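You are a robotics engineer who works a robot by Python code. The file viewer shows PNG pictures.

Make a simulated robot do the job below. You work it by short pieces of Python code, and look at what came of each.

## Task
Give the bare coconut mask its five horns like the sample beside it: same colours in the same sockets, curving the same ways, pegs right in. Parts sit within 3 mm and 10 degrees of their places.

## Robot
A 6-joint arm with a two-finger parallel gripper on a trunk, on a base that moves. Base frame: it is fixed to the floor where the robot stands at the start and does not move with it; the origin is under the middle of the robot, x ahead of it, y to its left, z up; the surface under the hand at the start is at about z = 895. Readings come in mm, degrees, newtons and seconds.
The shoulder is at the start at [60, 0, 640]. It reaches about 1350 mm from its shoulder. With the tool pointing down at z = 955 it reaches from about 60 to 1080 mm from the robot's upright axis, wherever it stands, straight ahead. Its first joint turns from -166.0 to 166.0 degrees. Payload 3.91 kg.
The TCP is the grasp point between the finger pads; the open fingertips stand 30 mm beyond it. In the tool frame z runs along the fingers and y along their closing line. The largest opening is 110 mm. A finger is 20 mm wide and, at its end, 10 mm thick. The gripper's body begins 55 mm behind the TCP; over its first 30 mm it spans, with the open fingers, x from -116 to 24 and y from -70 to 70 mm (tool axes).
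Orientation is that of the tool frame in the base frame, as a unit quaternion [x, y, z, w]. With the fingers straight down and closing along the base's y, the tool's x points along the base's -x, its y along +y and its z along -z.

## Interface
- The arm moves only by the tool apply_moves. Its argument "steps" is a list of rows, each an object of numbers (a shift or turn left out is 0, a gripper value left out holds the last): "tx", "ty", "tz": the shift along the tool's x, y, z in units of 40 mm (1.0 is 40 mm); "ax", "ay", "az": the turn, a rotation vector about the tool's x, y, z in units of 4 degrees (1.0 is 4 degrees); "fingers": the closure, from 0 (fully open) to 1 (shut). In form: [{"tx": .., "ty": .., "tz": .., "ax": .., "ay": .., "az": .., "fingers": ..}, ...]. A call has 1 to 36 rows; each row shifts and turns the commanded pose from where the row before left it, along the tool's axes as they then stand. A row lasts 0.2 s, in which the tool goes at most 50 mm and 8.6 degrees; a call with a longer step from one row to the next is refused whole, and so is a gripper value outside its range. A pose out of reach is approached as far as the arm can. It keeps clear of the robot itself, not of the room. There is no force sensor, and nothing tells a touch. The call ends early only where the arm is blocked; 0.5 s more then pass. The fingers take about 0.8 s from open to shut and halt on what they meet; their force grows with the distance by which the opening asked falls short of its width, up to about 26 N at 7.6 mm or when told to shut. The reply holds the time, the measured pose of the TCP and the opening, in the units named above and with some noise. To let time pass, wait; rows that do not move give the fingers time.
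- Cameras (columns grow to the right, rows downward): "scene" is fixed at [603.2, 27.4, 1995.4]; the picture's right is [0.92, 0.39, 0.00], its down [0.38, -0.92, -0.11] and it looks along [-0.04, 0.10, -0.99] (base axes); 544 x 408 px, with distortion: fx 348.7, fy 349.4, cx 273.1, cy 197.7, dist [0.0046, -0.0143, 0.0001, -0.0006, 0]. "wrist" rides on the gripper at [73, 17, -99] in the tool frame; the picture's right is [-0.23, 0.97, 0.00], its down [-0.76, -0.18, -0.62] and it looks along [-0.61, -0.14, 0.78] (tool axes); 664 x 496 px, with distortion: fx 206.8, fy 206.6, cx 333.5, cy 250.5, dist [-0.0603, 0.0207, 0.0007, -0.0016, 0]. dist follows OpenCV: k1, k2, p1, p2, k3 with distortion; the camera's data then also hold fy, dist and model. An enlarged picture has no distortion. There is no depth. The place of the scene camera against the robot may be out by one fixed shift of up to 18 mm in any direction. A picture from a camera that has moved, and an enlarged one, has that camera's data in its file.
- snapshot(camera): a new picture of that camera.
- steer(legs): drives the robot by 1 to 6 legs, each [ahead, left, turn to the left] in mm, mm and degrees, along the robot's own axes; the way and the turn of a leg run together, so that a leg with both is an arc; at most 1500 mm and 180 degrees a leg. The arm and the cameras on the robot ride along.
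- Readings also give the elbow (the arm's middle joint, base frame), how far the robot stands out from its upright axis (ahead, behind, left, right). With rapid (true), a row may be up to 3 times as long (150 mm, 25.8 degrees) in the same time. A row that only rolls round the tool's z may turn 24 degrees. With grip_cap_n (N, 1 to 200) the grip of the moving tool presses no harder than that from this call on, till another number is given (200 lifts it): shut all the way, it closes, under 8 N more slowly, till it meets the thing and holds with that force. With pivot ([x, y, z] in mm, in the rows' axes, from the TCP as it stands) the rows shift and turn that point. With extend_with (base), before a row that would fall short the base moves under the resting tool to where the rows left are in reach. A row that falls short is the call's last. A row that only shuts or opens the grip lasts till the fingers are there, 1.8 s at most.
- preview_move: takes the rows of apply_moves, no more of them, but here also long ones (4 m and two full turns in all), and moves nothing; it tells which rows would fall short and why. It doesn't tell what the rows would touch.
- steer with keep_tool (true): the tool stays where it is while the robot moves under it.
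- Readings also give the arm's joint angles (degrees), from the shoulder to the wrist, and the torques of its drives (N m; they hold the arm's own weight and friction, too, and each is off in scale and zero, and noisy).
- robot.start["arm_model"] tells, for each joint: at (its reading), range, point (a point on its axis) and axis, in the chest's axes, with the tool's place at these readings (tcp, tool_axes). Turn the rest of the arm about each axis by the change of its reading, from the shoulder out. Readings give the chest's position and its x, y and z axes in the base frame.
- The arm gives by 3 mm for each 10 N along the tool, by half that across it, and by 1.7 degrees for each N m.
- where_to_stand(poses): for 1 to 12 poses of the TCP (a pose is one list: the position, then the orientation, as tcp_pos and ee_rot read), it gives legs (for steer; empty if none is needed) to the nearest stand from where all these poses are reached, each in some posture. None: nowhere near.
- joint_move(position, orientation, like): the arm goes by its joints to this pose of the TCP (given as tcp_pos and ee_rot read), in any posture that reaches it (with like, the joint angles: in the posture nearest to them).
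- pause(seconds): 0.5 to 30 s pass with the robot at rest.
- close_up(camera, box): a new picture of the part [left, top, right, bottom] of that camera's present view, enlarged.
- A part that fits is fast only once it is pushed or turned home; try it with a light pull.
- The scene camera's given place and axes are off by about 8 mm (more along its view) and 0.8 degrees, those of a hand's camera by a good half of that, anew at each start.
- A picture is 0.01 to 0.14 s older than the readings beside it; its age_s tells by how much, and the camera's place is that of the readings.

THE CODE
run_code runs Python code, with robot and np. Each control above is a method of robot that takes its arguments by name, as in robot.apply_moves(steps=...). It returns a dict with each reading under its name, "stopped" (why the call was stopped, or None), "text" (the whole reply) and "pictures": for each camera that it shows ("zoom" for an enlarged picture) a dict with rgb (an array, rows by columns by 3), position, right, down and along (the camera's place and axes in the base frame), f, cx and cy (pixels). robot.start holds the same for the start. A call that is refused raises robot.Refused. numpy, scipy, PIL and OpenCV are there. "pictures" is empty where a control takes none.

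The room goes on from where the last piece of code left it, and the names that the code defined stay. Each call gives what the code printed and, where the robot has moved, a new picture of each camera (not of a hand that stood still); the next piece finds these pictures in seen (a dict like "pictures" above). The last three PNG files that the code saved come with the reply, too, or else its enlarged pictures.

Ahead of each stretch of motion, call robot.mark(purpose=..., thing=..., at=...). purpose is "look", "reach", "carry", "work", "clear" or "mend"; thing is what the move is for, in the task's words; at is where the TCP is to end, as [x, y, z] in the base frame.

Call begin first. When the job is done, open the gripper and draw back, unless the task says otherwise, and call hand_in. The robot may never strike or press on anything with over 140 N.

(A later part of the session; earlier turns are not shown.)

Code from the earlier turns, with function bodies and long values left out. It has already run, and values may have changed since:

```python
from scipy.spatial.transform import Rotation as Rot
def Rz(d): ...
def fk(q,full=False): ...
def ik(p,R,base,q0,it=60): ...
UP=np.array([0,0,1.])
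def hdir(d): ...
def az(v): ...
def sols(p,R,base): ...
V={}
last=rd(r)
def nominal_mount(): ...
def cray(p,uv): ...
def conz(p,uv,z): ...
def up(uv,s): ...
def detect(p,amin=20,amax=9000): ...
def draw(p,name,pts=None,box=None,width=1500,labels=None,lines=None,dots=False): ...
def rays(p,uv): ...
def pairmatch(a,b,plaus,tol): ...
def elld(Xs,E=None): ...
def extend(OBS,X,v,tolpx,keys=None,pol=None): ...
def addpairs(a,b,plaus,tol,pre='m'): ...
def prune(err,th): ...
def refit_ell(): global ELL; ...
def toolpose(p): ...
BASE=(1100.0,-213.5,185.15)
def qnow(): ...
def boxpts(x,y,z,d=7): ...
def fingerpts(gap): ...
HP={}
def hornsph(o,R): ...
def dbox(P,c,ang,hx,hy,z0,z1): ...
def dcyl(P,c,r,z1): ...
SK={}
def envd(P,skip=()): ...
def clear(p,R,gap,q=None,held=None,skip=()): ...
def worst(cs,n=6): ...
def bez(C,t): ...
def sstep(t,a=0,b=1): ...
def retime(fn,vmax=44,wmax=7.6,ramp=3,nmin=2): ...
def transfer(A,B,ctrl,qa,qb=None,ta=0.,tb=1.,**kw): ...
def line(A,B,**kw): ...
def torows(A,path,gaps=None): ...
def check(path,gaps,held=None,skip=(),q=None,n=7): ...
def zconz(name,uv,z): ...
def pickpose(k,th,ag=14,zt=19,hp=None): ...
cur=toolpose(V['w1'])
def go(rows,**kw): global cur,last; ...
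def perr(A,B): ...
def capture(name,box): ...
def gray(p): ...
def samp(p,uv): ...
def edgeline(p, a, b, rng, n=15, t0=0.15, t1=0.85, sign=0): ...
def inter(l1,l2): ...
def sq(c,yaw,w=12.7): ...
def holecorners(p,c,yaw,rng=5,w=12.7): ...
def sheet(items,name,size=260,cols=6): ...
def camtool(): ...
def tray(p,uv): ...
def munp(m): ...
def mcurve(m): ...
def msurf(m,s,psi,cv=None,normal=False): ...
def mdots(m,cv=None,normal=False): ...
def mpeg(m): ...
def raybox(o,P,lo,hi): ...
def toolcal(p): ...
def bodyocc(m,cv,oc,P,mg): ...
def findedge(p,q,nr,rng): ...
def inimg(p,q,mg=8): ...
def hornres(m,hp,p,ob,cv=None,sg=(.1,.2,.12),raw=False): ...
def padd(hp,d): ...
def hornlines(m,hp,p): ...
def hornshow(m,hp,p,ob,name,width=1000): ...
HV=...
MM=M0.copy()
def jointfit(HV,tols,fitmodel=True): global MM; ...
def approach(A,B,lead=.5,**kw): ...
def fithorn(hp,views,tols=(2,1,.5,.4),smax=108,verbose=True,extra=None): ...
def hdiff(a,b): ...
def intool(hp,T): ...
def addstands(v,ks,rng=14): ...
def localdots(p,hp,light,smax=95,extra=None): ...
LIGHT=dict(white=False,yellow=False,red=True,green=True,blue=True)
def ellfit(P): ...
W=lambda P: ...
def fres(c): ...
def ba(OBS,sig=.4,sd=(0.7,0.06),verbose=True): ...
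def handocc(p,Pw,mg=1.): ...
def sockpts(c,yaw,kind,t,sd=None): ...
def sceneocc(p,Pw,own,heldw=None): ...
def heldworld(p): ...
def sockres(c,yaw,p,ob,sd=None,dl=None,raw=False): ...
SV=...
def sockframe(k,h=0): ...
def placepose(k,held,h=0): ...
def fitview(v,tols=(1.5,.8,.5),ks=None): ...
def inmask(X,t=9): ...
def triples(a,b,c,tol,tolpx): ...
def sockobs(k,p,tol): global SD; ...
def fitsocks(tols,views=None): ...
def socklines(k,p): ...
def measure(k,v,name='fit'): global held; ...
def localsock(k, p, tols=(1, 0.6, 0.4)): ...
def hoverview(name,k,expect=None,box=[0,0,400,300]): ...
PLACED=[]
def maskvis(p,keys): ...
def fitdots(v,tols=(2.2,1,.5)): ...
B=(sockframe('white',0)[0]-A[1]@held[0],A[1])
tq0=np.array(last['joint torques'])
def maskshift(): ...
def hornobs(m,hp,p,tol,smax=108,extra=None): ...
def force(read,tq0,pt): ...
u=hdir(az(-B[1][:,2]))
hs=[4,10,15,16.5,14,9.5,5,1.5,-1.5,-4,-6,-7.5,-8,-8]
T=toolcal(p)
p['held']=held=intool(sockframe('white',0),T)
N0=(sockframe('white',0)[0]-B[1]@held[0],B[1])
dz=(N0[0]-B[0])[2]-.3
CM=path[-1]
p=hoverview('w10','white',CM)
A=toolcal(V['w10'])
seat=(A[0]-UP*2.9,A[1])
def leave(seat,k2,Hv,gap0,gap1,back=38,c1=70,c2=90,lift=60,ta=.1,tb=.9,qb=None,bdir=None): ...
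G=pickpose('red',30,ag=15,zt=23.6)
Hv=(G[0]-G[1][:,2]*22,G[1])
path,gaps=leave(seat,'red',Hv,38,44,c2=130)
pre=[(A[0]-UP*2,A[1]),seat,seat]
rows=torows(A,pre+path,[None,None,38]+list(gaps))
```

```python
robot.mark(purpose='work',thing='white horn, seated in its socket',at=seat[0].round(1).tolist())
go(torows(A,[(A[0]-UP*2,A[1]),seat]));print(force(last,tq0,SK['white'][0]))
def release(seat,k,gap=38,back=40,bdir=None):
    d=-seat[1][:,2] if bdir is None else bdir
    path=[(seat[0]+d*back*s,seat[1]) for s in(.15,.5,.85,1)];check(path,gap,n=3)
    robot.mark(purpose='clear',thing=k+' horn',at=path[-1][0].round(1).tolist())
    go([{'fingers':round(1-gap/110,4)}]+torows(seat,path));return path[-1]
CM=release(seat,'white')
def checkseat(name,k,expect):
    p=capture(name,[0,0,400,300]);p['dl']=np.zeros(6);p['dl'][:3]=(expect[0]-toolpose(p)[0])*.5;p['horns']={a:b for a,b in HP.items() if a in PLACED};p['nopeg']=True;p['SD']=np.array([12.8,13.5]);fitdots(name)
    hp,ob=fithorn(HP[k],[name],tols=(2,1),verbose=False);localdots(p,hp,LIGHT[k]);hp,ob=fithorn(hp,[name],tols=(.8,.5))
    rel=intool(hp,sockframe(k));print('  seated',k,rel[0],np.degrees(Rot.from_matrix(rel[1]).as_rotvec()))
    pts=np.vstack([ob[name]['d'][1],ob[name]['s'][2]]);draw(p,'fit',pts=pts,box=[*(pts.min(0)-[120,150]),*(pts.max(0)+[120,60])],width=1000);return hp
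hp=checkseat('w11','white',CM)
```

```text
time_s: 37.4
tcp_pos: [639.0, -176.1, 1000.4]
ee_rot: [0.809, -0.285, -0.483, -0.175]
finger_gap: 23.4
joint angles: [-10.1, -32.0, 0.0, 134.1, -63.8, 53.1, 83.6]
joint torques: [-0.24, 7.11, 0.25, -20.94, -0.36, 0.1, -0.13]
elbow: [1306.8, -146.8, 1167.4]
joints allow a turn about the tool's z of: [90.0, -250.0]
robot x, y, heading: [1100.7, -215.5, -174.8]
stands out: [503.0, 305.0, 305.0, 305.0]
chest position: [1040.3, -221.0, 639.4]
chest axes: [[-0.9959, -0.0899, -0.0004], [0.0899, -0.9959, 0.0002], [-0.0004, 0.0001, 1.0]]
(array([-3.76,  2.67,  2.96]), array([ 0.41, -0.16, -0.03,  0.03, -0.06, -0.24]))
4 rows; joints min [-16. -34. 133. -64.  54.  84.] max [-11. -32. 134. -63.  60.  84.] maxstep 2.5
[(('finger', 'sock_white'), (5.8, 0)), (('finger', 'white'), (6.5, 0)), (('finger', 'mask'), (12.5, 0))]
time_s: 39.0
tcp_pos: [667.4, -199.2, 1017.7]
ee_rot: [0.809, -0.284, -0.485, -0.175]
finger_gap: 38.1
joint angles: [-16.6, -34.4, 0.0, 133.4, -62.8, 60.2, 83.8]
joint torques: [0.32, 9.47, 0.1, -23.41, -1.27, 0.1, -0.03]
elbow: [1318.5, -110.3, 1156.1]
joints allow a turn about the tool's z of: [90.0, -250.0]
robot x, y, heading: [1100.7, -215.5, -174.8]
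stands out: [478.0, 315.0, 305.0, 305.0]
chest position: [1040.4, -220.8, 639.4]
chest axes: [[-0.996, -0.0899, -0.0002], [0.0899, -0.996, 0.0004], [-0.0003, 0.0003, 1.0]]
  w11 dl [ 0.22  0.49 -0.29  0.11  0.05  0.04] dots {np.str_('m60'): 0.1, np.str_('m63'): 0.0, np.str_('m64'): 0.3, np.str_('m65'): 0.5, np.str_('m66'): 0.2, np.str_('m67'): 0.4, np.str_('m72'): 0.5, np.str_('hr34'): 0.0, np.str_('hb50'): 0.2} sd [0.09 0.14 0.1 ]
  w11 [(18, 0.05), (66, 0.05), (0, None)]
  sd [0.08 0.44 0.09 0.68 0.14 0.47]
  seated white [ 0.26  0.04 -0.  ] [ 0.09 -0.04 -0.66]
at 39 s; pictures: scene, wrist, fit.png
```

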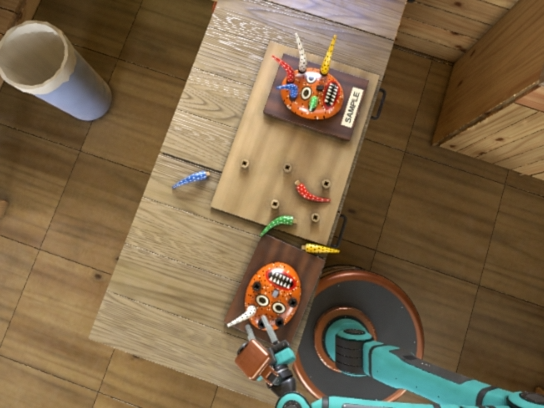

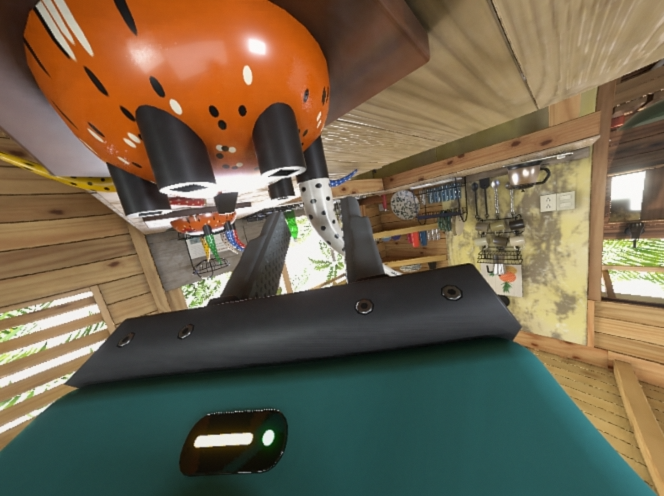

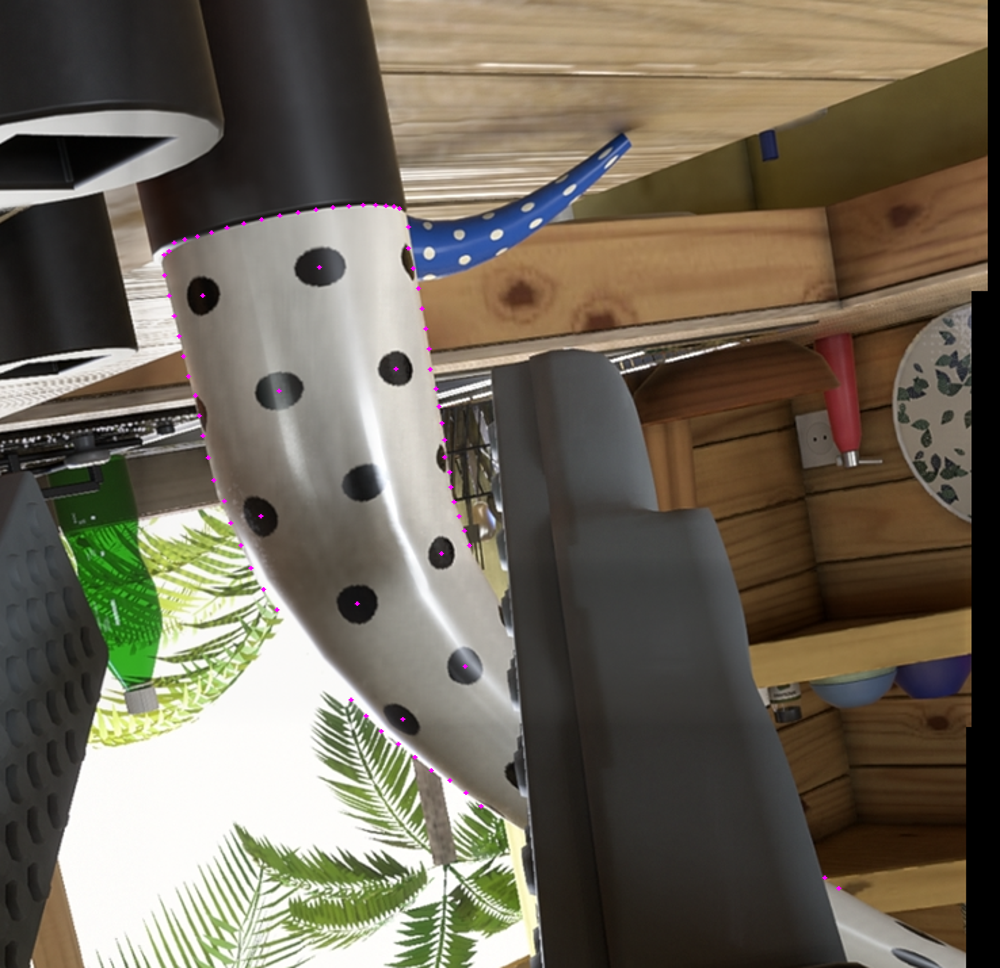

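```python
A=toolcal(V['w11'])
G=pickpose('red',30,ag=15,zt=23.6);Hv=(G[0]-G[1][:,2]*20,G[1])
path=transfer(A,Hv,[A[0]+UP*110+[10,-10,0],Hv[0]-G[1][:,2]*170],qnow(),ta=.04,tb=.93);gaps=np.interp(np.linspace(0,1,len(path)),[0,.3,.7],[38,38,44])
check(path,gaps,n=8);rows=torows(A,path,gaps);print(robot.preview_move(steps=rows)['text'])
```

```text
29 rows; joints min [-16. -35. 113. -62.  46.  81.] max [ 55. -10. 133.  10.  64. 160.] maxstep 4.4
[(('finger', 'red'), (11.1, 28)), (('finger', 'white'), (15.5, 1)), (('finger', 'tray'), (18.9, 28)), (('finger', 'sock_red'), (28.5, 0)), (('finger', 'S3'), (28.8, 28)), (('finger', 'table'), (30.4, 28)), (('finger', 'sock_white'), (35.7, 0)), (('finger', 'mask'), (37.3, 0))]
every row is in reach
at 39 s; pictures: scene, wrist
```

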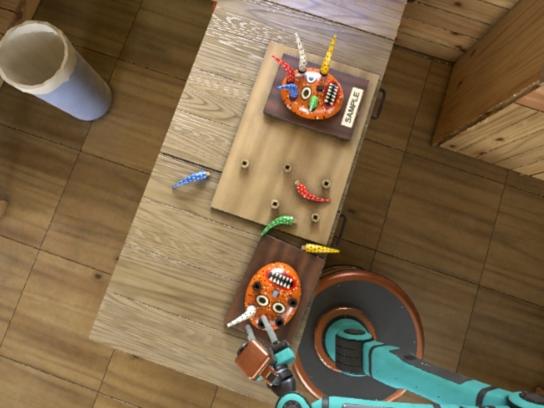

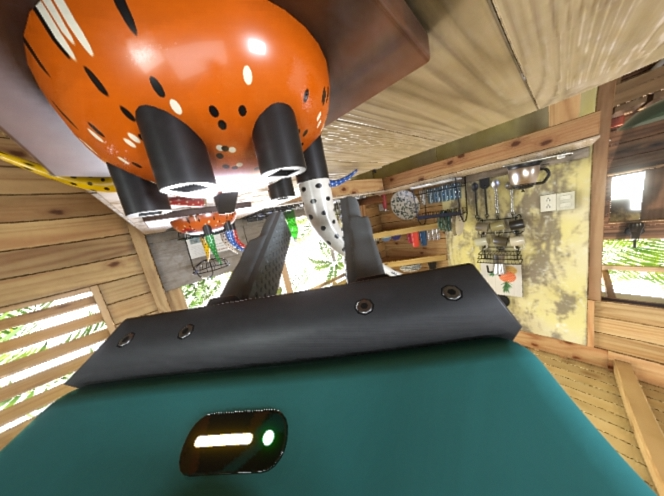

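```python
path=transfer(A,Hv,[A[0]+UP*110+[25,-20,0],Hv[0]-G[1][:,2]*160],qnow(),ta=.04,tb=.93);gaps=np.interp(np.linspace(0,1,len(path)),[0,.3,.7],[38,38,44])
check(path,gaps,n=4)
robot.mark(purpose='reach',thing='red horn',at=G[0].round(1).tolist())
go(torows(A,path,gaps));print(perr(cur,Hv))
def pickview(name,k,expect,box=[215,95,425,300]):
    p=capture(name,box);p['dl']=np.zeros(6);p['dl'][:3]=(expect[0]-toolpose(p)[0])*.5
    hp,ob=fithorn(HP[k],[name],tols=(3,2,1),verbose=False);localdots(p,hp,LIGHT[k]);hp,ob=fithorn(hp,[name],tols=(.8,.5,.4))
    print('  horn vs known',hdiff(hp,HP[k]));hornshow(MM,hp,p,ob[name],'fit');return hp
hp=pickview('w12','red',Hv)
```

```text
29 rows; joints min [-17. -35. 113. -62.  46.  81.] max [ 55. -10. 133.  10.  65. 160.] maxstep 4.4
[(('finger', 'red'), (11.1, 28)), (('finger', 'white'), (18.5, 0)), (('finger', 'tray'), (18.9, 28)), (('finger', 'sock_red'), (28.1, 0))]
time_s: 45.6
tcp_pos: [642.5, 203.9, 956.1]
ee_rot: [0.282, 0.925, 0.075, -0.244]
finger_gap: 43.3
joint angles: [54.7, -10.2, 0.0, 115.2, 10.5, 46.7, 159.3]
joint torques: [0.5, -15.85, 0.72, -22.65, -0.18, -0.26, 0.01]
elbow: [1073.7, -264.1, 1233.5]
joints allow a turn about the tool's z of: [10.0, -330.0]
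robot x, y, heading: [1100.7, -215.5, -174.8]
stands out: [456.0, 305.0, 305.0, 499.0]
chest position: [1040.1, -219.5, 639.0]
chest axes: [[-0.9959, -0.0899, -0.0017], [0.0899, -0.9959, 0.0011], [-0.0018, 0.0009, 1.0]]
(array([-1.15, -1.62, -0.74]), array([-0.32, -0.32,  0.03]))
  w12 [(20, 0.03), (74, 0.04), (27, 0.02)]
  sd [0.05 0.19 0.04 0.3  0.08 0.38]
  horn vs known (array([0.86, 0.37, 1.16]), array([-0.37,  0.22, -0.14]))
at 46 s; pictures: scene, wrist, fit.png
```

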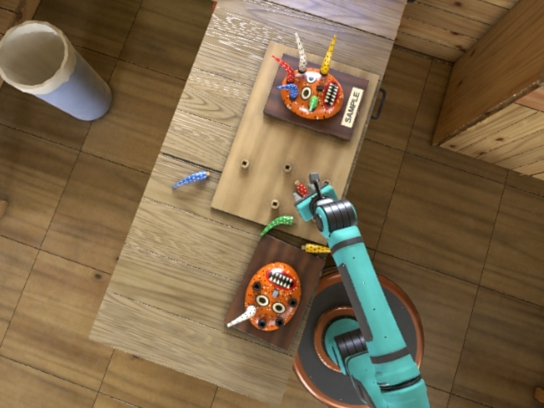

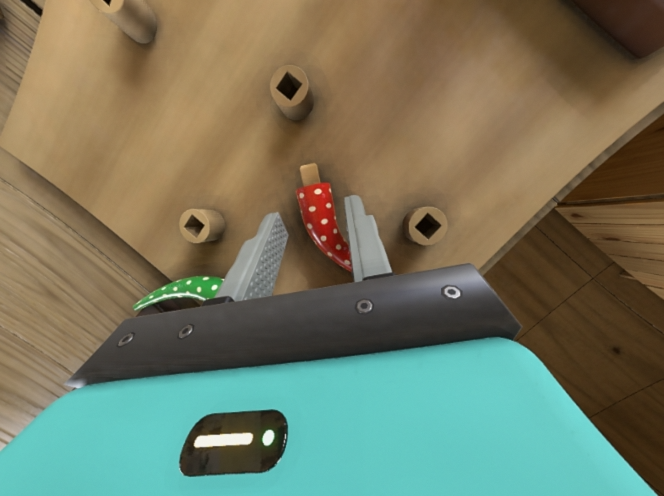

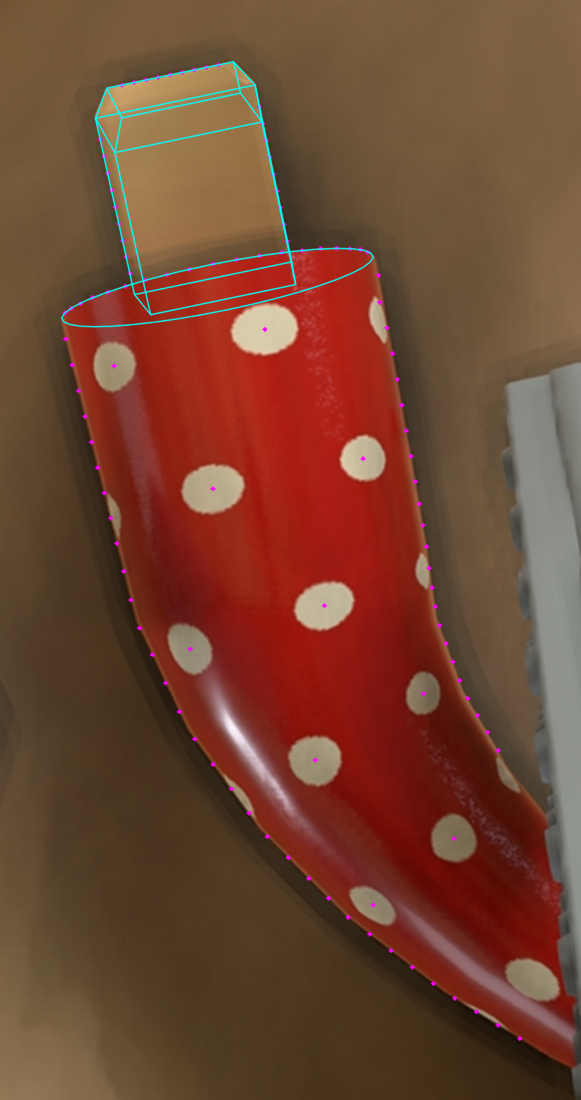

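```python
def grab(k,v,hp,G,name,gap=44):
    global held
    A=toolcal(V[v]);path=approach(A,G,vmax=9,ramp=2);check(path,gap,n=3)
    robot.mark(purpose='reach',thing=k+' horn',at=G[0].round(1).tolist())
    go(torows(A,path)+[{'fingers':1.0}])
    p=capture(name,[240,110,400,300]);p['dl']=np.zeros(6);p['dl'][:3]=(G[0]-toolpose(p)[0])*.7
    h0=intool(hp,G);T=toolcal(p);h=(T[0]+T[1]@h0[0],T[1]@h0[1])
    h,ob=fithorn(h,[name],tols=(3,2,1),verbose=False);localdots(p,h,LIGHT[k]);h,ob=fithorn(h,[name],tols=(.8,.5,.4))
    held=intool(h,T);print('  held',held[0],'grip point',held[0]+held[1][:,2]*15,'vs plan',hdiff(held,h0));hornshow(MM,h,p,ob[name],'fit')
G=pickpose('red',30,ag=15,zt=23.6,hp=hp)
grab('red','w12',hp,G,'w13')
```

```text
5 rows; joints min [ 54. -10. 115.  10.  44. 159.] max [ 54.  -9. 116.  10.  47. 160.] maxstep 0.9
[(('finger', 'tray'), (2.7, 4)), (('finger', 'red'), (9.0, 3)), (('finger', 'table'), (14.2, 4))]
time_s: 47.6
tcp_pos: [636.6, 208.9, 939.3]
ee_rot: [0.282, 0.924, 0.077, -0.245]
finger_gap: 23.5
joint angles: [54.5, -9.0, 0.0, 115.8, 10.5, 44.6, 159.0]
joint torques: [0.18, -16.91, 0.23, -23.08, -0.03, -0.28, -0.03]
elbow: [1070.8, -255.3, 1234.3]
joints allow a turn about the tool's z of: [10.0, -330.0]
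robot x, y, heading: [1100.7, -215.5, -174.8]
stands out: [457.0, 305.0, 305.0, 506.0]
chest position: [1040.1, -219.5, 639.0]
chest axes: [[-0.9959, -0.0899, -0.0017], [0.0899, -0.9959, 0.0011], [-0.0018, 0.0009, 1.0]]
  w13 [(8, 0.01), (31, 0.02), (35, 0.01)]
  sd [0.04 0.24 0.06 0.41 0.13 0.34]
  held [13.77  0.25 30.75] grip point [ 0.54  0.02 23.69] vs plan (array([ 0.6 ,  0.25, -0.03]), array([-0.76,  0.53,  0.58]))
at 48 s; pictures: scene, wrist, fit.png
```

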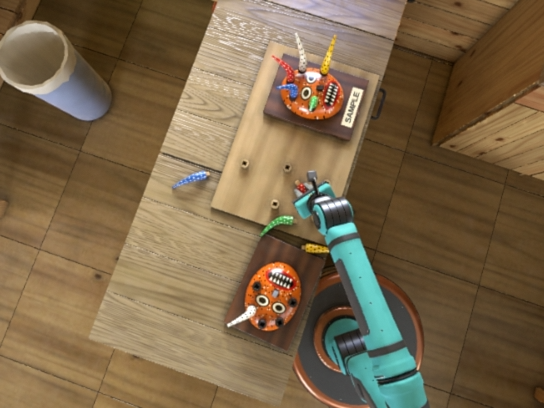

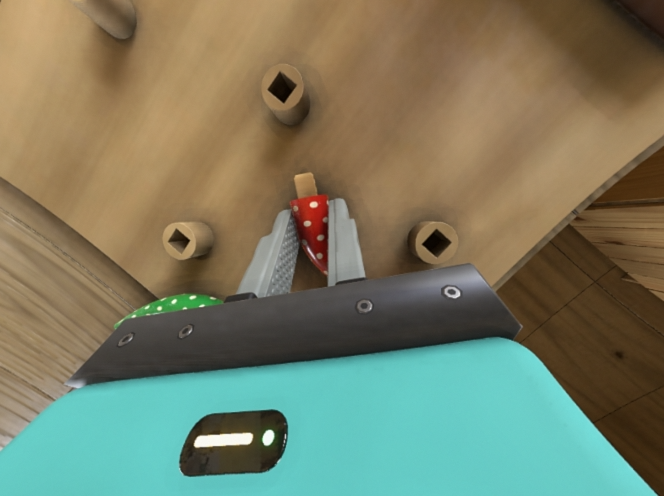

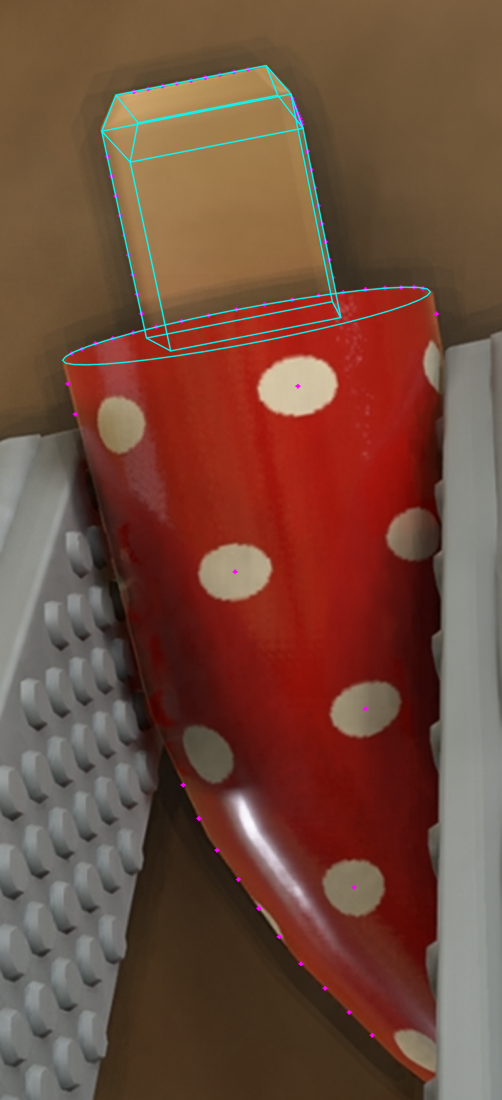

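```python
del HP['red']
Pl=placepose('red',held,0);print(Pl[0],Pl[1][:,2],sols(*Pl,BASE)[0].round(0));print(worst([clear(*Pl,38,sols(*Pl,BASE)[0])],8))
A=G;Hv=placepose('red',held,22)
path=transfer(A,Hv,[A[0]+UP*170,Hv[0]+UP*150+[25,0,0]],qnow(),ta=.06,tb=.9)
check(path,24,held=held,n=12);rows=torows(A,path);print(robot.preview_move(steps=rows)['text'])
print(np.array([p for p,R in path]).round(0)[-8:])
```

```text
[ 688.18 -186.89 1002.8 ] [-0.88 -0.09 -0.47] [ 21. -43. 138.  40.  31. -48.]
[(('finger', 'sock_red'), (6.3, 0)), (('finger', 'mask'), (14.4, 0)), (('finger', 'white'), (17.2, 0)), (('finger', 'sock_blue'), (18.0, 0)), (('finger', 'sock_white'), (23.8, 0)), (('rail', 'sock_green'), (34.0, 0)), (('rail', 'sock_blue'), (37.4, 0)), (('finger', 'nose'), (41.9, 0))]
34 rows; joints min [ 21. -43. 111.  10.  32. -46.] max [ 54.  -9. 136.  41.  53. 161.] maxstep 7.6
[(('held', 'sock_red'), (7.0, 33)), (('held', 'tray'), (9.3, 0)), (('finger', 'tray'), (11.2, 0)), (('held', 'table'), (20.8, 0)), (('finger', 'white'), (22.1, 33)), (('finger', 'table'), (22.7, 0)), (('held', 'mask'), (24.4, 33)), (('finger', 'sock_red'), (25.5, 33)), (('held', 'white'), (25.6, 33)), (('copper', 'S5'), (26.6, 0)), (('held', 'sock_white'), (31.2, 33)), (('held', 'sock_blue'), (31.3, 33))]
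every row is in reach
[[ 688.  -98. 1106.]
 [ 689. -112. 1103.]
 [ 691. -126. 1098.]
 [ 692. -143. 1091.]
 [ 693. -164. 1077.]
 [ 692. -183. 1050.]
 [ 689. -187. 1030.]
 [ 688. -187. 1025.]]
at 48 s; pictures: scene, wrist
```

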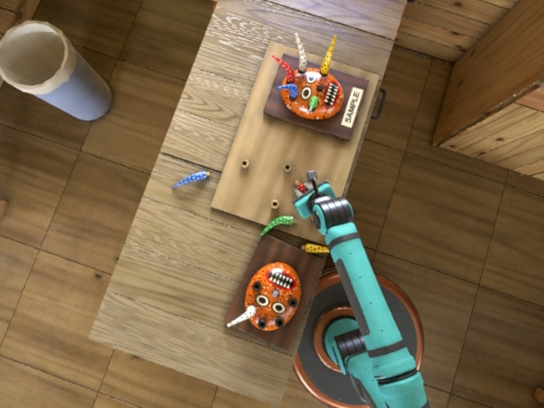

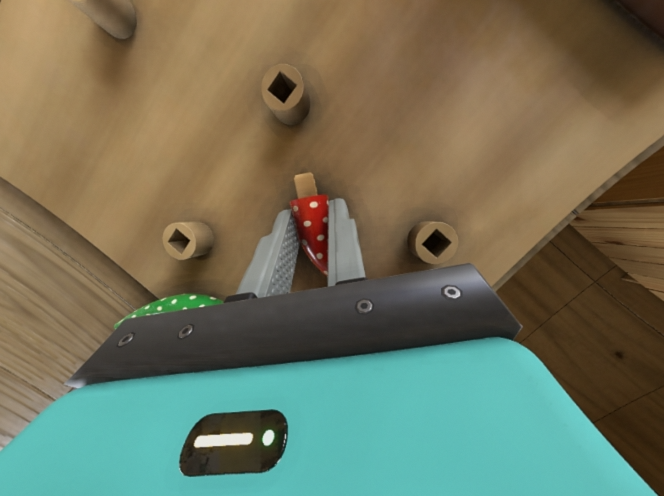

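```python
A=(G[0]-[.86,.37,1.16],G[1]);Hv=placepose('red',held,23)
path=transfer(A,Hv,[A[0]+UP*170,Hv[0]+UP*150+[25,0,0]],qnow(),ta=.06,tb=.9);print(len(path))
robot.mark(purpose='carry',thing='red horn',at=Pl[0].round(1).tolist())
go(torows(A,path));print(perr(cur,Hv))
p=hoverview('w14','red',Hv,box=[30,0,440,300])
draw(p,'w14',dots=True,lines=sum([socklines(k,p) for k in SK],[]))
localsock('red',p);rel=measure('red','w14')
```

```text
34
time_s: 55.5
tcp_pos: [690.5, -187.0, 1024.6]
ee_rot: [0.855, 0.05, -0.515, 0.021]
finger_gap: 23.5
joint angles: [21.9, -43.0, 0.0, 136.2, 38.4, 32.7, -45.7]
joint torques: [-0.14, 15.87, 0.23, -23.96, 0.33, -0.62, 0.07]
elbow: [1395.8, -327.4, 1106.8]
joints allow a turn about the tool's z of: [220.0, -120.0]
robot x, y, heading: [1100.7, -215.5, -174.8]
stands out: [438.0, 380.0, 305.0, 305.0]
chest position: [1040.7, -221.4, 639.8]
chest axes: [[-0.9959, -0.09, 0.0001], [0.09, -0.9959, -0.0005], [0.0001, -0.0005, 1.0]]
(array([ 1.94,  0.17, -1.46]), array([ 0.06,  0.05, -0.13]))
  w14 dl [-0.22 -0.36  0.04  0.08  0.1   0.07] dots {np.str_('m59'): 0.3, np.str_('m65'): 0.7, np.str_('m66'): 0.3, np.str_('hb50'): 0.1, np.str_('hb51'): 0.1} sd [0.3 0.1 0.2]
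  local socket shift [-0.01  0.13  0.1 ] [12.9  12.65]
  w14 [(10, 0.01), (31, 0.03), (35, 0.02)]
  sd [0.04 0.26 0.07 0.42 0.14 0.34]
  held [13.79  0.25 30.77] change (array([ 0.02, -0.  ,  0.02]), array([-0.01, -0.09, -0.1 ]))
  in socket frame: base [ 0.1   1.64 21.93] peg tip [0.05 1.57 6.93] turn [-0.26  0.21  0.  ]
at 56 s; pictures: scene, wrist, w14.png, fit.png
```

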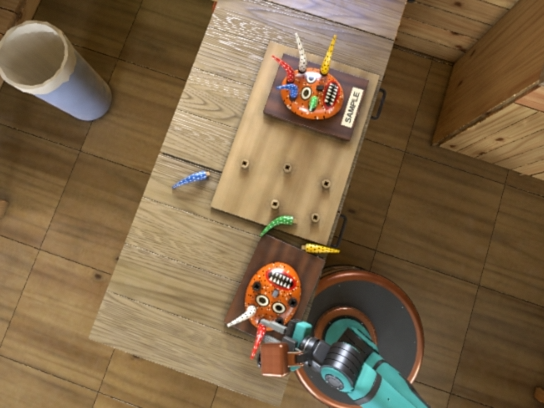

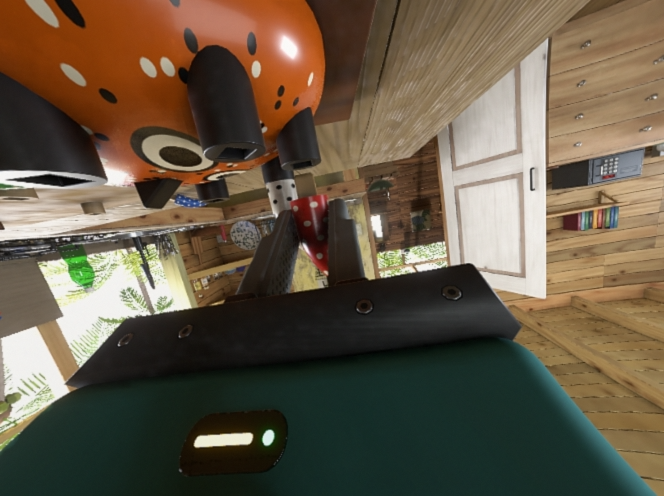

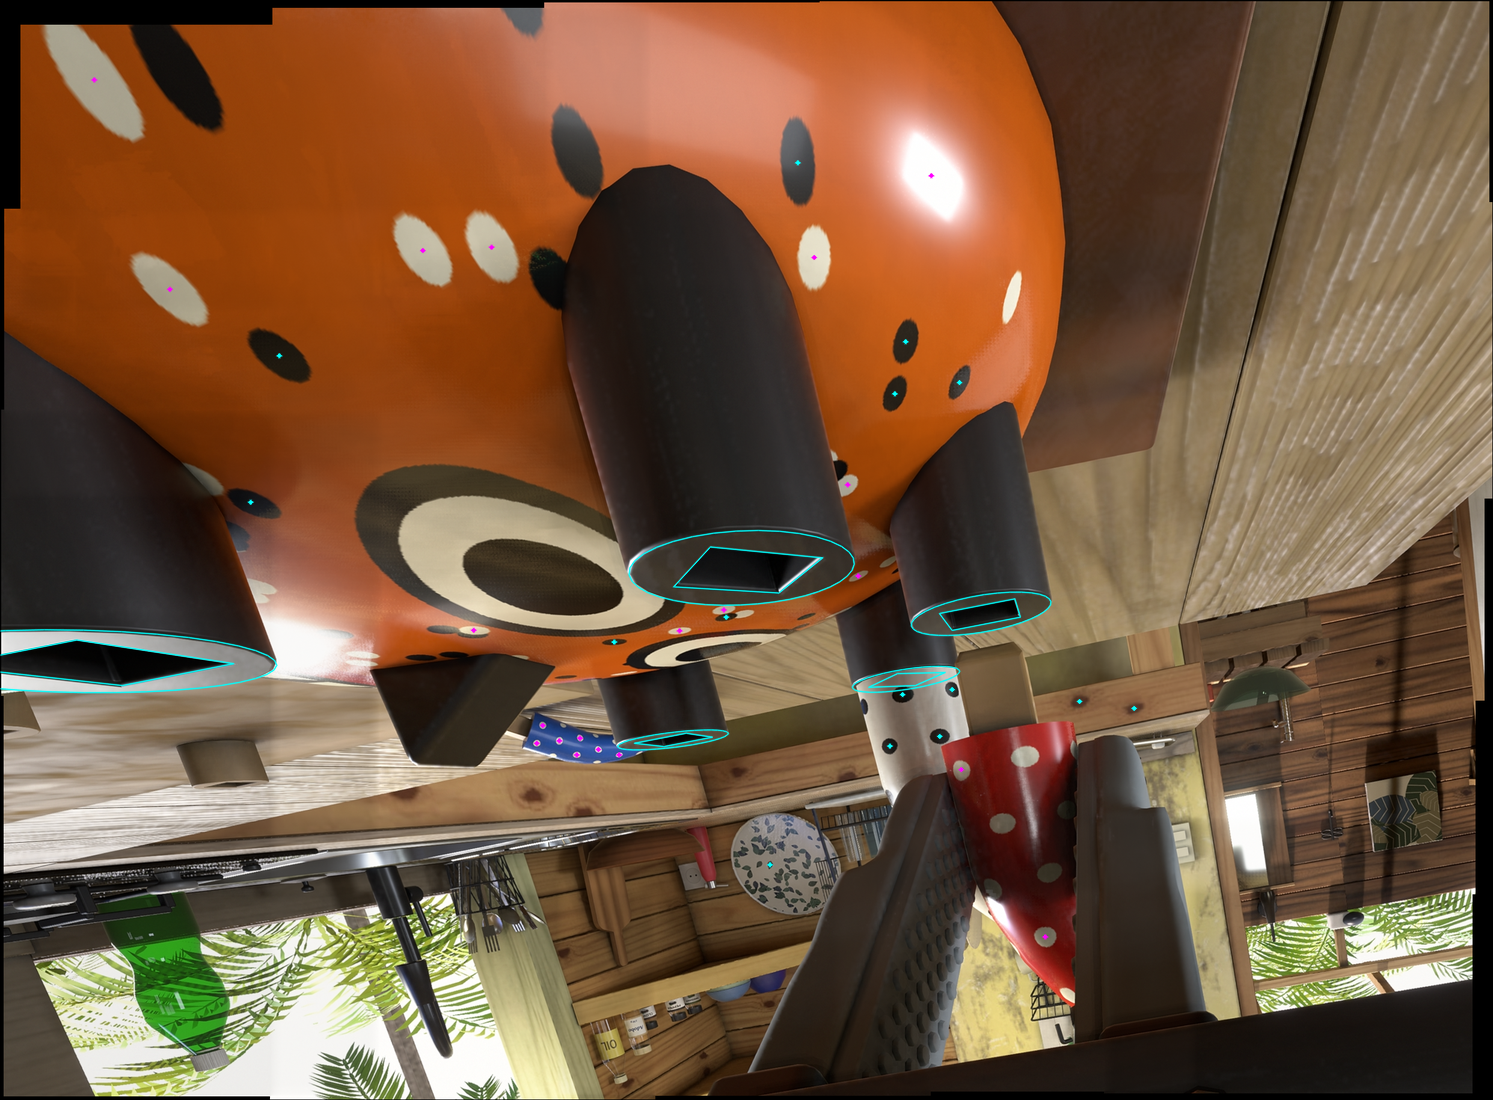

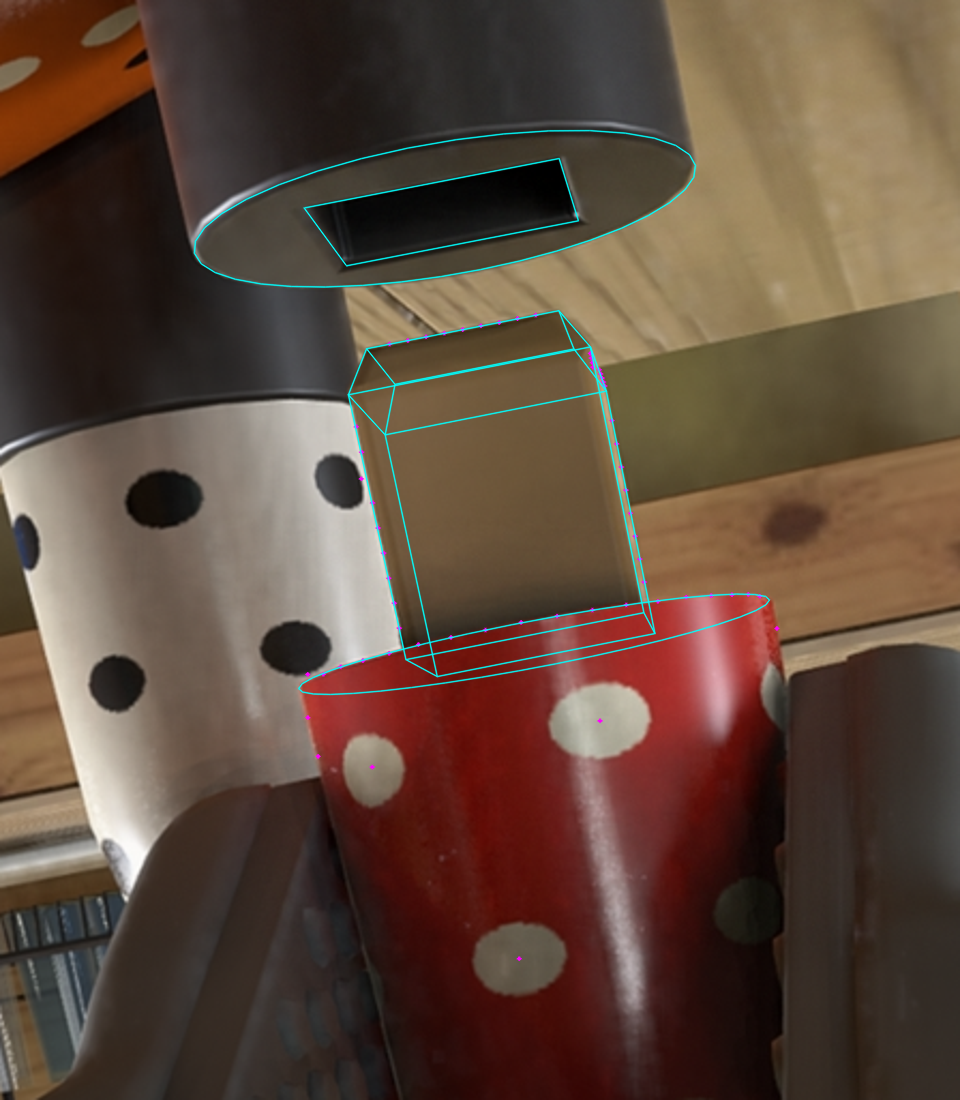

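```python
def insert(k,v,name,press=3.,box=[30,0,440,300]):
    global held
    A=toolcal(V[v]);B=placepose(k,held,0);h0=(A[0]-B[0])[2];tq=np.array(last['joint torques'])
    hs=[(h0+17)/2,16.5,13.5,9.5,5,1.5,-1,-press,-press]
    path=[(B[0]+UP*h,B[1]) for h in hs]
    robot.mark(purpose='work',thing=k+' horn, pressed into its socket',at=B[0].round(1).tolist())
    go(torows(A,path));print(perr(cur,B),force(last,tq,SK[k][0]))
    p=hoverview(name,k,B,box);p['nopeg']=True;keep=held;measure(k,name);held=keep
    return path[-1],B,tq
CM,B,tq0=insert('red','w14','w15')
```

```text
time_s: 57.4
tcp_pos: [688.3, -187.5, 1001.9]
ee_rot: [0.854, 0.05, -0.517, 0.02]
finger_gap: 23.5
joint angles: [21.9, -42.9, 0.0, 138.5, 41.5, 30.6, -49.1]
joint torques: [1.11, 18.41, 0.54, -16.36, -0.59, 0.32, -0.02]
elbow: [1396.6, -327.5, 1105.6]
joints allow a turn about the tool's z of: [220.0, -120.0]
robot x, y, heading: [1100.7, -215.5, -174.8]
stands out: [439.0, 380.0, 305.0, 305.0]
chest position: [1040.9, -221.5, 639.8]
chest axes: [[-0.9959, -0.09, 0.0004], [0.09, -0.9959, -0.0007], [0.0005, -0.0007, 1.0]]
(array([1.15, 0.23, 0.07]), array([ 0.04,  0.66, -0.09])) (array([-1.72, -2.63,  9.49]), array([ 0.21, -0.64,  0.49,  0.15, -0.08, -0.04]))
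  w15 dl [-0.94  0.12 -0.05 -0.03 -0.05  0.03] dots {np.str_('m65'): 0.5, np.str_('m66'): 0.6, np.str_('hb51'): 0.2} sd [0.75 0.09 0.3 ]
  w15 [(12, 0.02), (32, 0.08), (0, None)]
  sd [0.16 0.58 0.15 0.9  0.25 0.73]
  held [14.14  0.5  30.43] change (array([ 0.35,  0.24, -0.34]), array([-0.55,  0.81,  0.06]))
  in socket frame: base [-0.15  0.39 -0.02] peg tip [ -0.09   0.45 -15.02] turn [ 0.23 -0.21  0.38]
at 57 s; pictures: scene, wrist, fit.png
```

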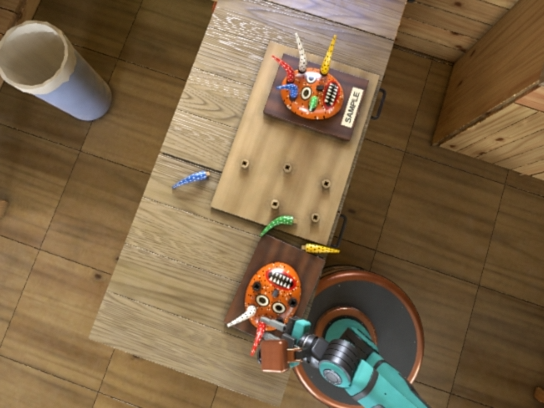

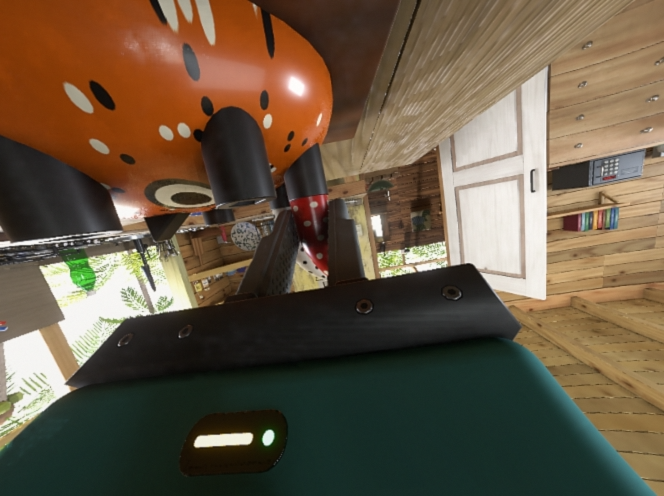

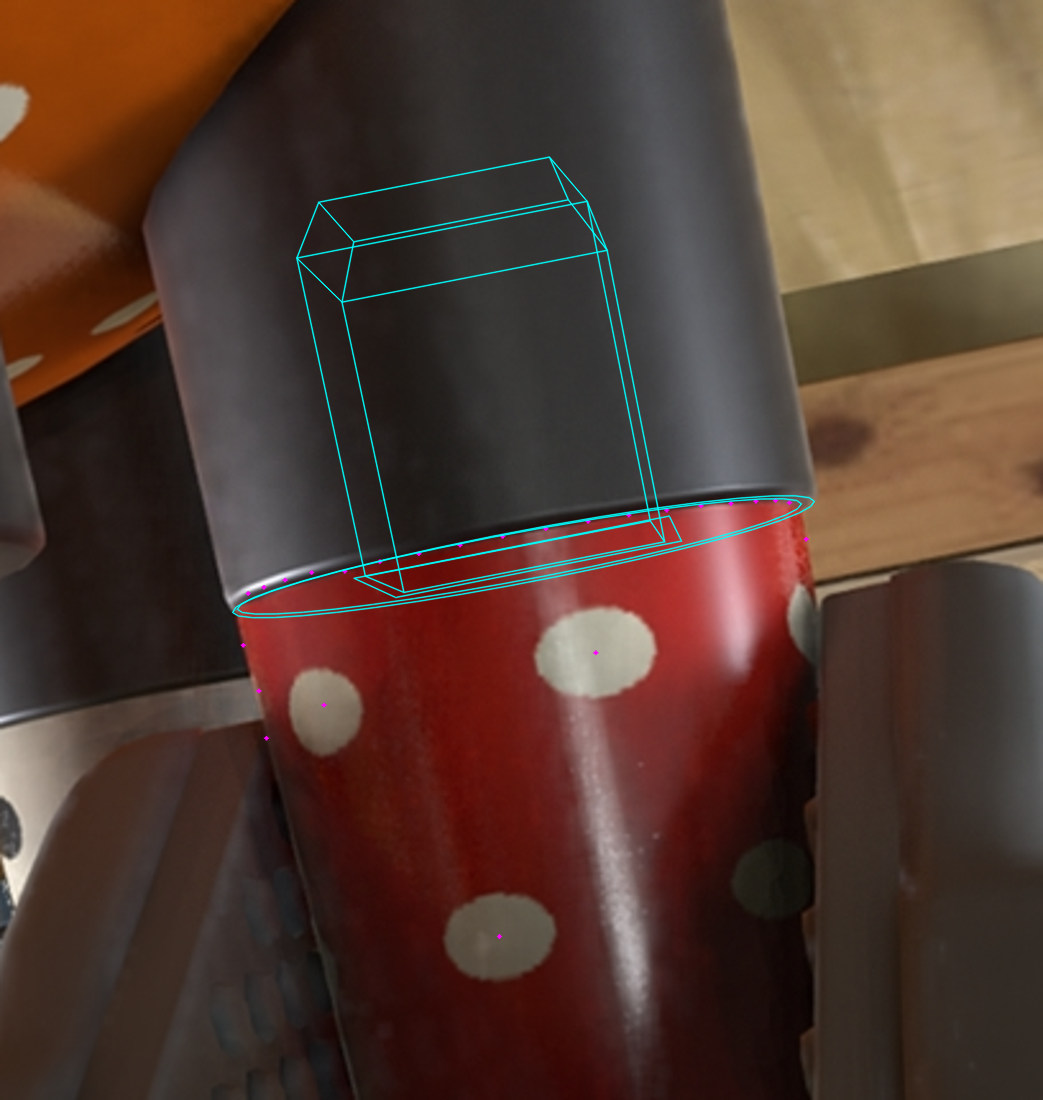

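```python
def release(CM,B,k,gap=38,back=40,bdir=None):
    seat=(B[0]-UP*.6,B[1]);d=-seat[1][:,2] if bdir is None else bdir
    path=[(seat[0]+d*back*s,seat[1]) for s in(.15,.5,.85,1)];check([seat]+path,gap,n=4)
    robot.mark(purpose='clear',thing=k+' horn',at=path[-1][0].round(1).tolist())
    go(torows(CM,[seat])+[{'fingers':round(1-gap/110,4)}]+torows(seat,path));return path[-1]
HP['red']=sockframe('red',0);PLACED.append('red')
CM=release(CM,B,'red')
hp=checkseat('w16','red',CM)
def trial(k,th,ag,zt,gp,gr):
    G=pickpose(k,th,ag,zt);h=intool(HP[k],G);Pl=placepose(k,h,0);qa=sols(*G,BASE)[0];qb=sols(*Pl,BASE)[0]
    print(k,th,'pick',qa.round(0),[(a,b[0]) for a,b in worst([clear(*G,gp,qa)],5)]);print('     place',qb.round(0),[(a,b[0]) for a,b in worst([clear(*Pl,gr,qb,skip=(k,))],6)])
for th in(26,30,34,38): trial('blue',th,15,22,44,33)
```

```text
5 rows; joints min [ 21. -46. 138.  40.  31. -49.] max [ 26. -43. 138.  41.  37. -48.] maxstep 2.5
[(('finger', 'sock_red'), (6.0, 0)), (('finger', 'red'), (6.6, 0)), (('finger', 'mask'), (13.9, 0)), (('finger', 'white'), (17.2, 0))]
time_s: 59.3
tcp_pos: [723.7, -185.9, 1020.6]
ee_rot: [0.856, 0.05, -0.515, 0.018]
finger_gap: 38.4
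joint angles: [26.6, -46.7, 0.0, 137.6, 41.2, 37.4, -49.5]
joint torques: [-0.26, 19.16, 0.54, -23.02, 0.34, -0.7, 0.04]
elbow: [1412.7, -367.4, 1081.0]
joints allow a turn about the tool's z of: [220.0, -120.0]
robot x, y, heading: [1100.7, -215.5, -174.8]
stands out: [405.0, 397.0, 305.0, 305.0]
chest position: [1040.9, -221.5, 639.8]
chest axes: [[-0.9959, -0.09, 0.0004], [0.09, -0.9959, -0.0008], [0.0005, -0.0007, 1.0]]
  w16 dl [ 0.09 -0.05 -0.22  0.14  0.06  0.01] dots {np.str_('m65'): 0.4, np.str_('m66'): 0.2, np.str_('hg39'): 1.9, np.str_('hg42'): 0.3, np.str_('hg43'): 0.3, np.str_('hg44'): 0.5, np.str_('hg48'): 1.3, np.str_('hb50'): 0.1} sd [0.18 0.11 0.13]
  w16 [(18, 0.03), (75, 0.05), (0, None)]
  sd [0.07 0.4  0.08 0.59 0.12 0.42]
  seated red [-0.26 -0.11 -0.09] [ 0.33 -0.05 -0.25]
blue 26 pick [ 25.  26.  73. -23.  93. -62.] [(('finger', 'table'), 6.9), (('finger', 'blue'), 9.8), (('finger', 'tray'), 30.3), (('upper', 'table'), 33.4), (('copper', 'table'), 36.8)]
     place [  24.  -14.  114.   16.  112. -152.] [(('finger', 'sock_blue'), 4.3), (('finger', 'red'), 4.3), (('finger', 'sock_red'), 10.2), (('rail', 'white'), 11.9), (('finger', 'mask'), 20.1), (('finger', 'sock_green'), 26.5)]
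blue 30 pick [ 24.  26.  73. -26.  95. -62.] [(('finger', 'table'), 6.5), (('finger', 'blue'), 9.8), (('copper', 'table'), 27.1), (('upper', 'table'), 28.4), (('finger', 'tray'), 30.3)]
     place [  24.  -15.  114.   15.  109. -151.] [(('finger', 'red'), 4.4), (('finger', 'sock_blue'), 4.6), (('finger', 'sock_red'), 10.0), (('rail', 'white'), 14.3), (('finger', 'mask'), 20.1), (('finger', 'sock_green'), 27.8)]
blue 34 pick [ 23.  27.  73. -30.  97. -61.] [(('finger', 'table'), 6.2), (('finger', 'blue'), 9.8), (('copper', 'table'), 17.4), (('upper', 'table'), 23.3), (('finger', 'tray'), 30.3)]
     place [  23.  -16.  114.   13.  107. -151.] [(('finger', 'red'), 4.6), (('finger', 'sock_blue'), 5.0), (('finger', 'sock_red'), 9.8), (('rail', 'white'), 17.3), (('finger', 'mask'), 20.1), (('finger', 'sock_green'), 28.0)]
blue 38 pick [ 22.  28.  72. -33.  99. -61.] [(('finger', 'table'), 6.0), (('copper', 'table'), 7.7), (('finger', 'blue'), 9.8), (('upper', 'table'), 18.3), (('upper', 'board'), 27.1)]
     place [  22.  -18.  115.   12.  104. -150.] [(('finger', 'red'), 4.7), (('finger', 'sock_blue'), 5.4), (('finger', 'sock_red'), 9.7), (('finger', 'mask'), 20.1), (('rail', 'white'), 20.8), (('rail', 'red'), 26.3)]
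at 59 s; pictures: scene, wrist, fit.png
```

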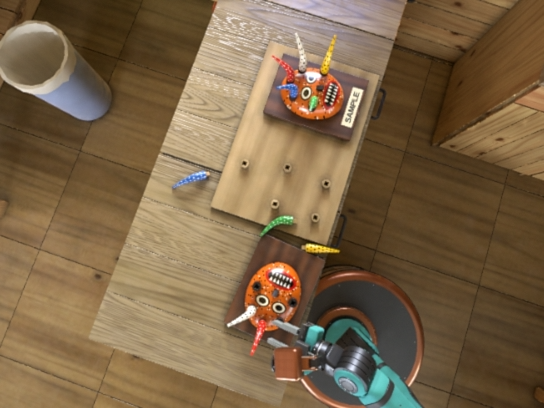

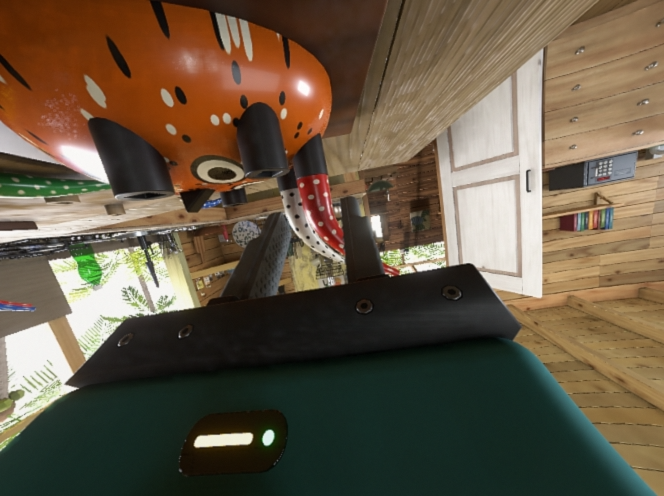

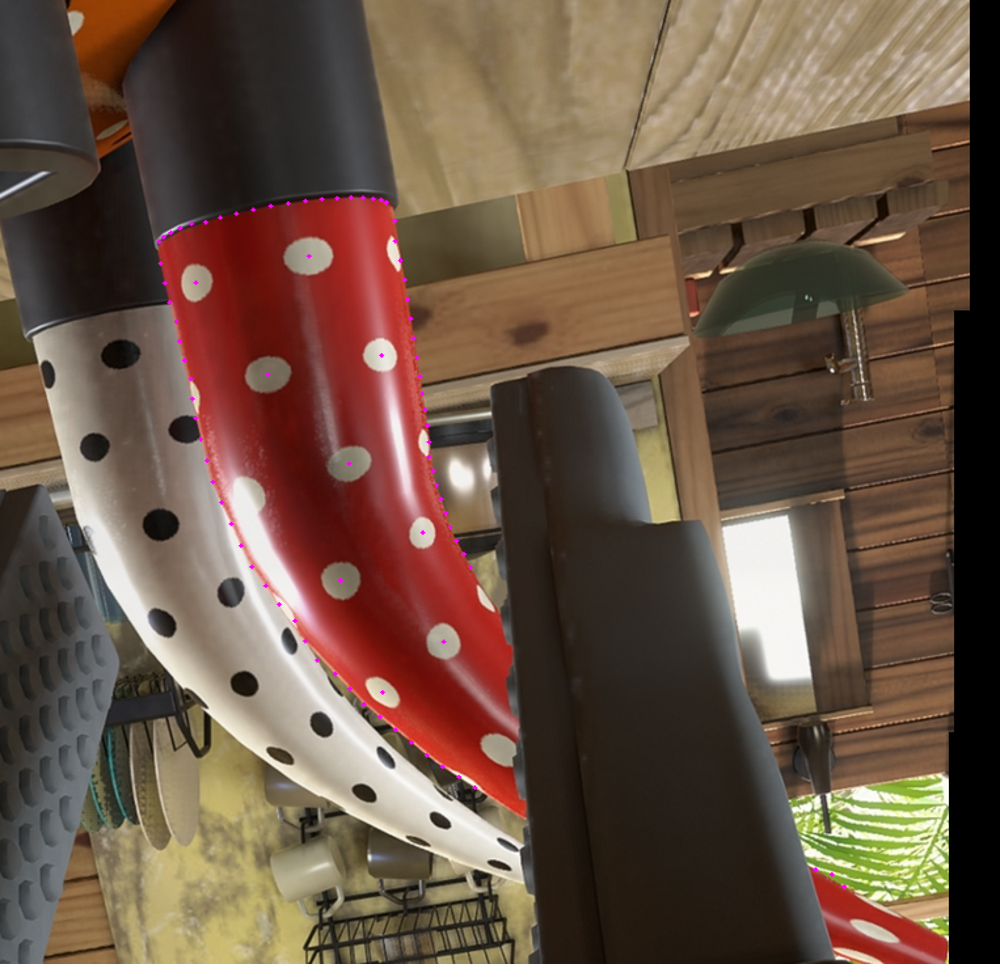

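```python
A=toolcal(V['w16'])
G=pickpose('blue',31,ag=15,zt=22);Hv=(G[0]-G[1][:,2]*28,G[1])
path=transfer(A,Hv,[A[0]+UP*110+[15,25,0],Hv[0]-G[1][:,2]*110+UP*90+[60,0,0]],qnow(),ta=.04,tb=.93);gaps=np.interp(np.linspace(0,1,len(path)),[0,.3,.7],[38,38,44])
check(path,gaps,n=10);rows=torows(A,path,gaps);print(robot.preview_move(steps=rows)['text']);print(np.array([p for p,R in path]).round(0))
```

```text
19 rows; joints min [ 22. -46.  68. -27.  38. -63.] max [ 32.  27. 137.  41. 102. -49.] maxstep 5.6
[(('finger', 'blue'), (12.0, 18)), (('finger', 'red'), (15.4, 1)), (('upper', 'table'), (22.8, 18)), (('finger', 'sock_blue'), (30.3, 0)), (('finger', 'table'), (30.5, 18)), (('upper', 'board'), (32.0, 18)), (('finger', 'white'), (37.5, 4)), (('finger', 'sock_red'), (38.8, 0)), (('upper', 'sock_green'), (39.9, 18)), (('finger', 'mask'), (41.8, 0))]
every row is in reach
[[ 723. -182. 1029.]
 [ 716. -172. 1049.]
 [ 693. -152. 1070.]
 [ 666. -132. 1083.]
 [ 639. -114. 1091.]
 [ 612.  -96. 1096.]
 [ 585.  -79. 1099.]
 [ 557.  -61. 1100.]
 [ 529.  -43. 1100.]
 [ 501.  -25. 1097.]
 [ 472.   -7. 1093.]
 [ 441.   13. 1086.]
 [ 410.   33. 1076.]
 [ 376.   55. 1061.]
 [ 345.   77. 1039.]
 [ 318.   96. 1011.]
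 [ 304.  109.  982.]
 [ 299.  114.  962.]
 [ 299.  116.  957.]]
at 59 s; pictures: scene, wrist
```

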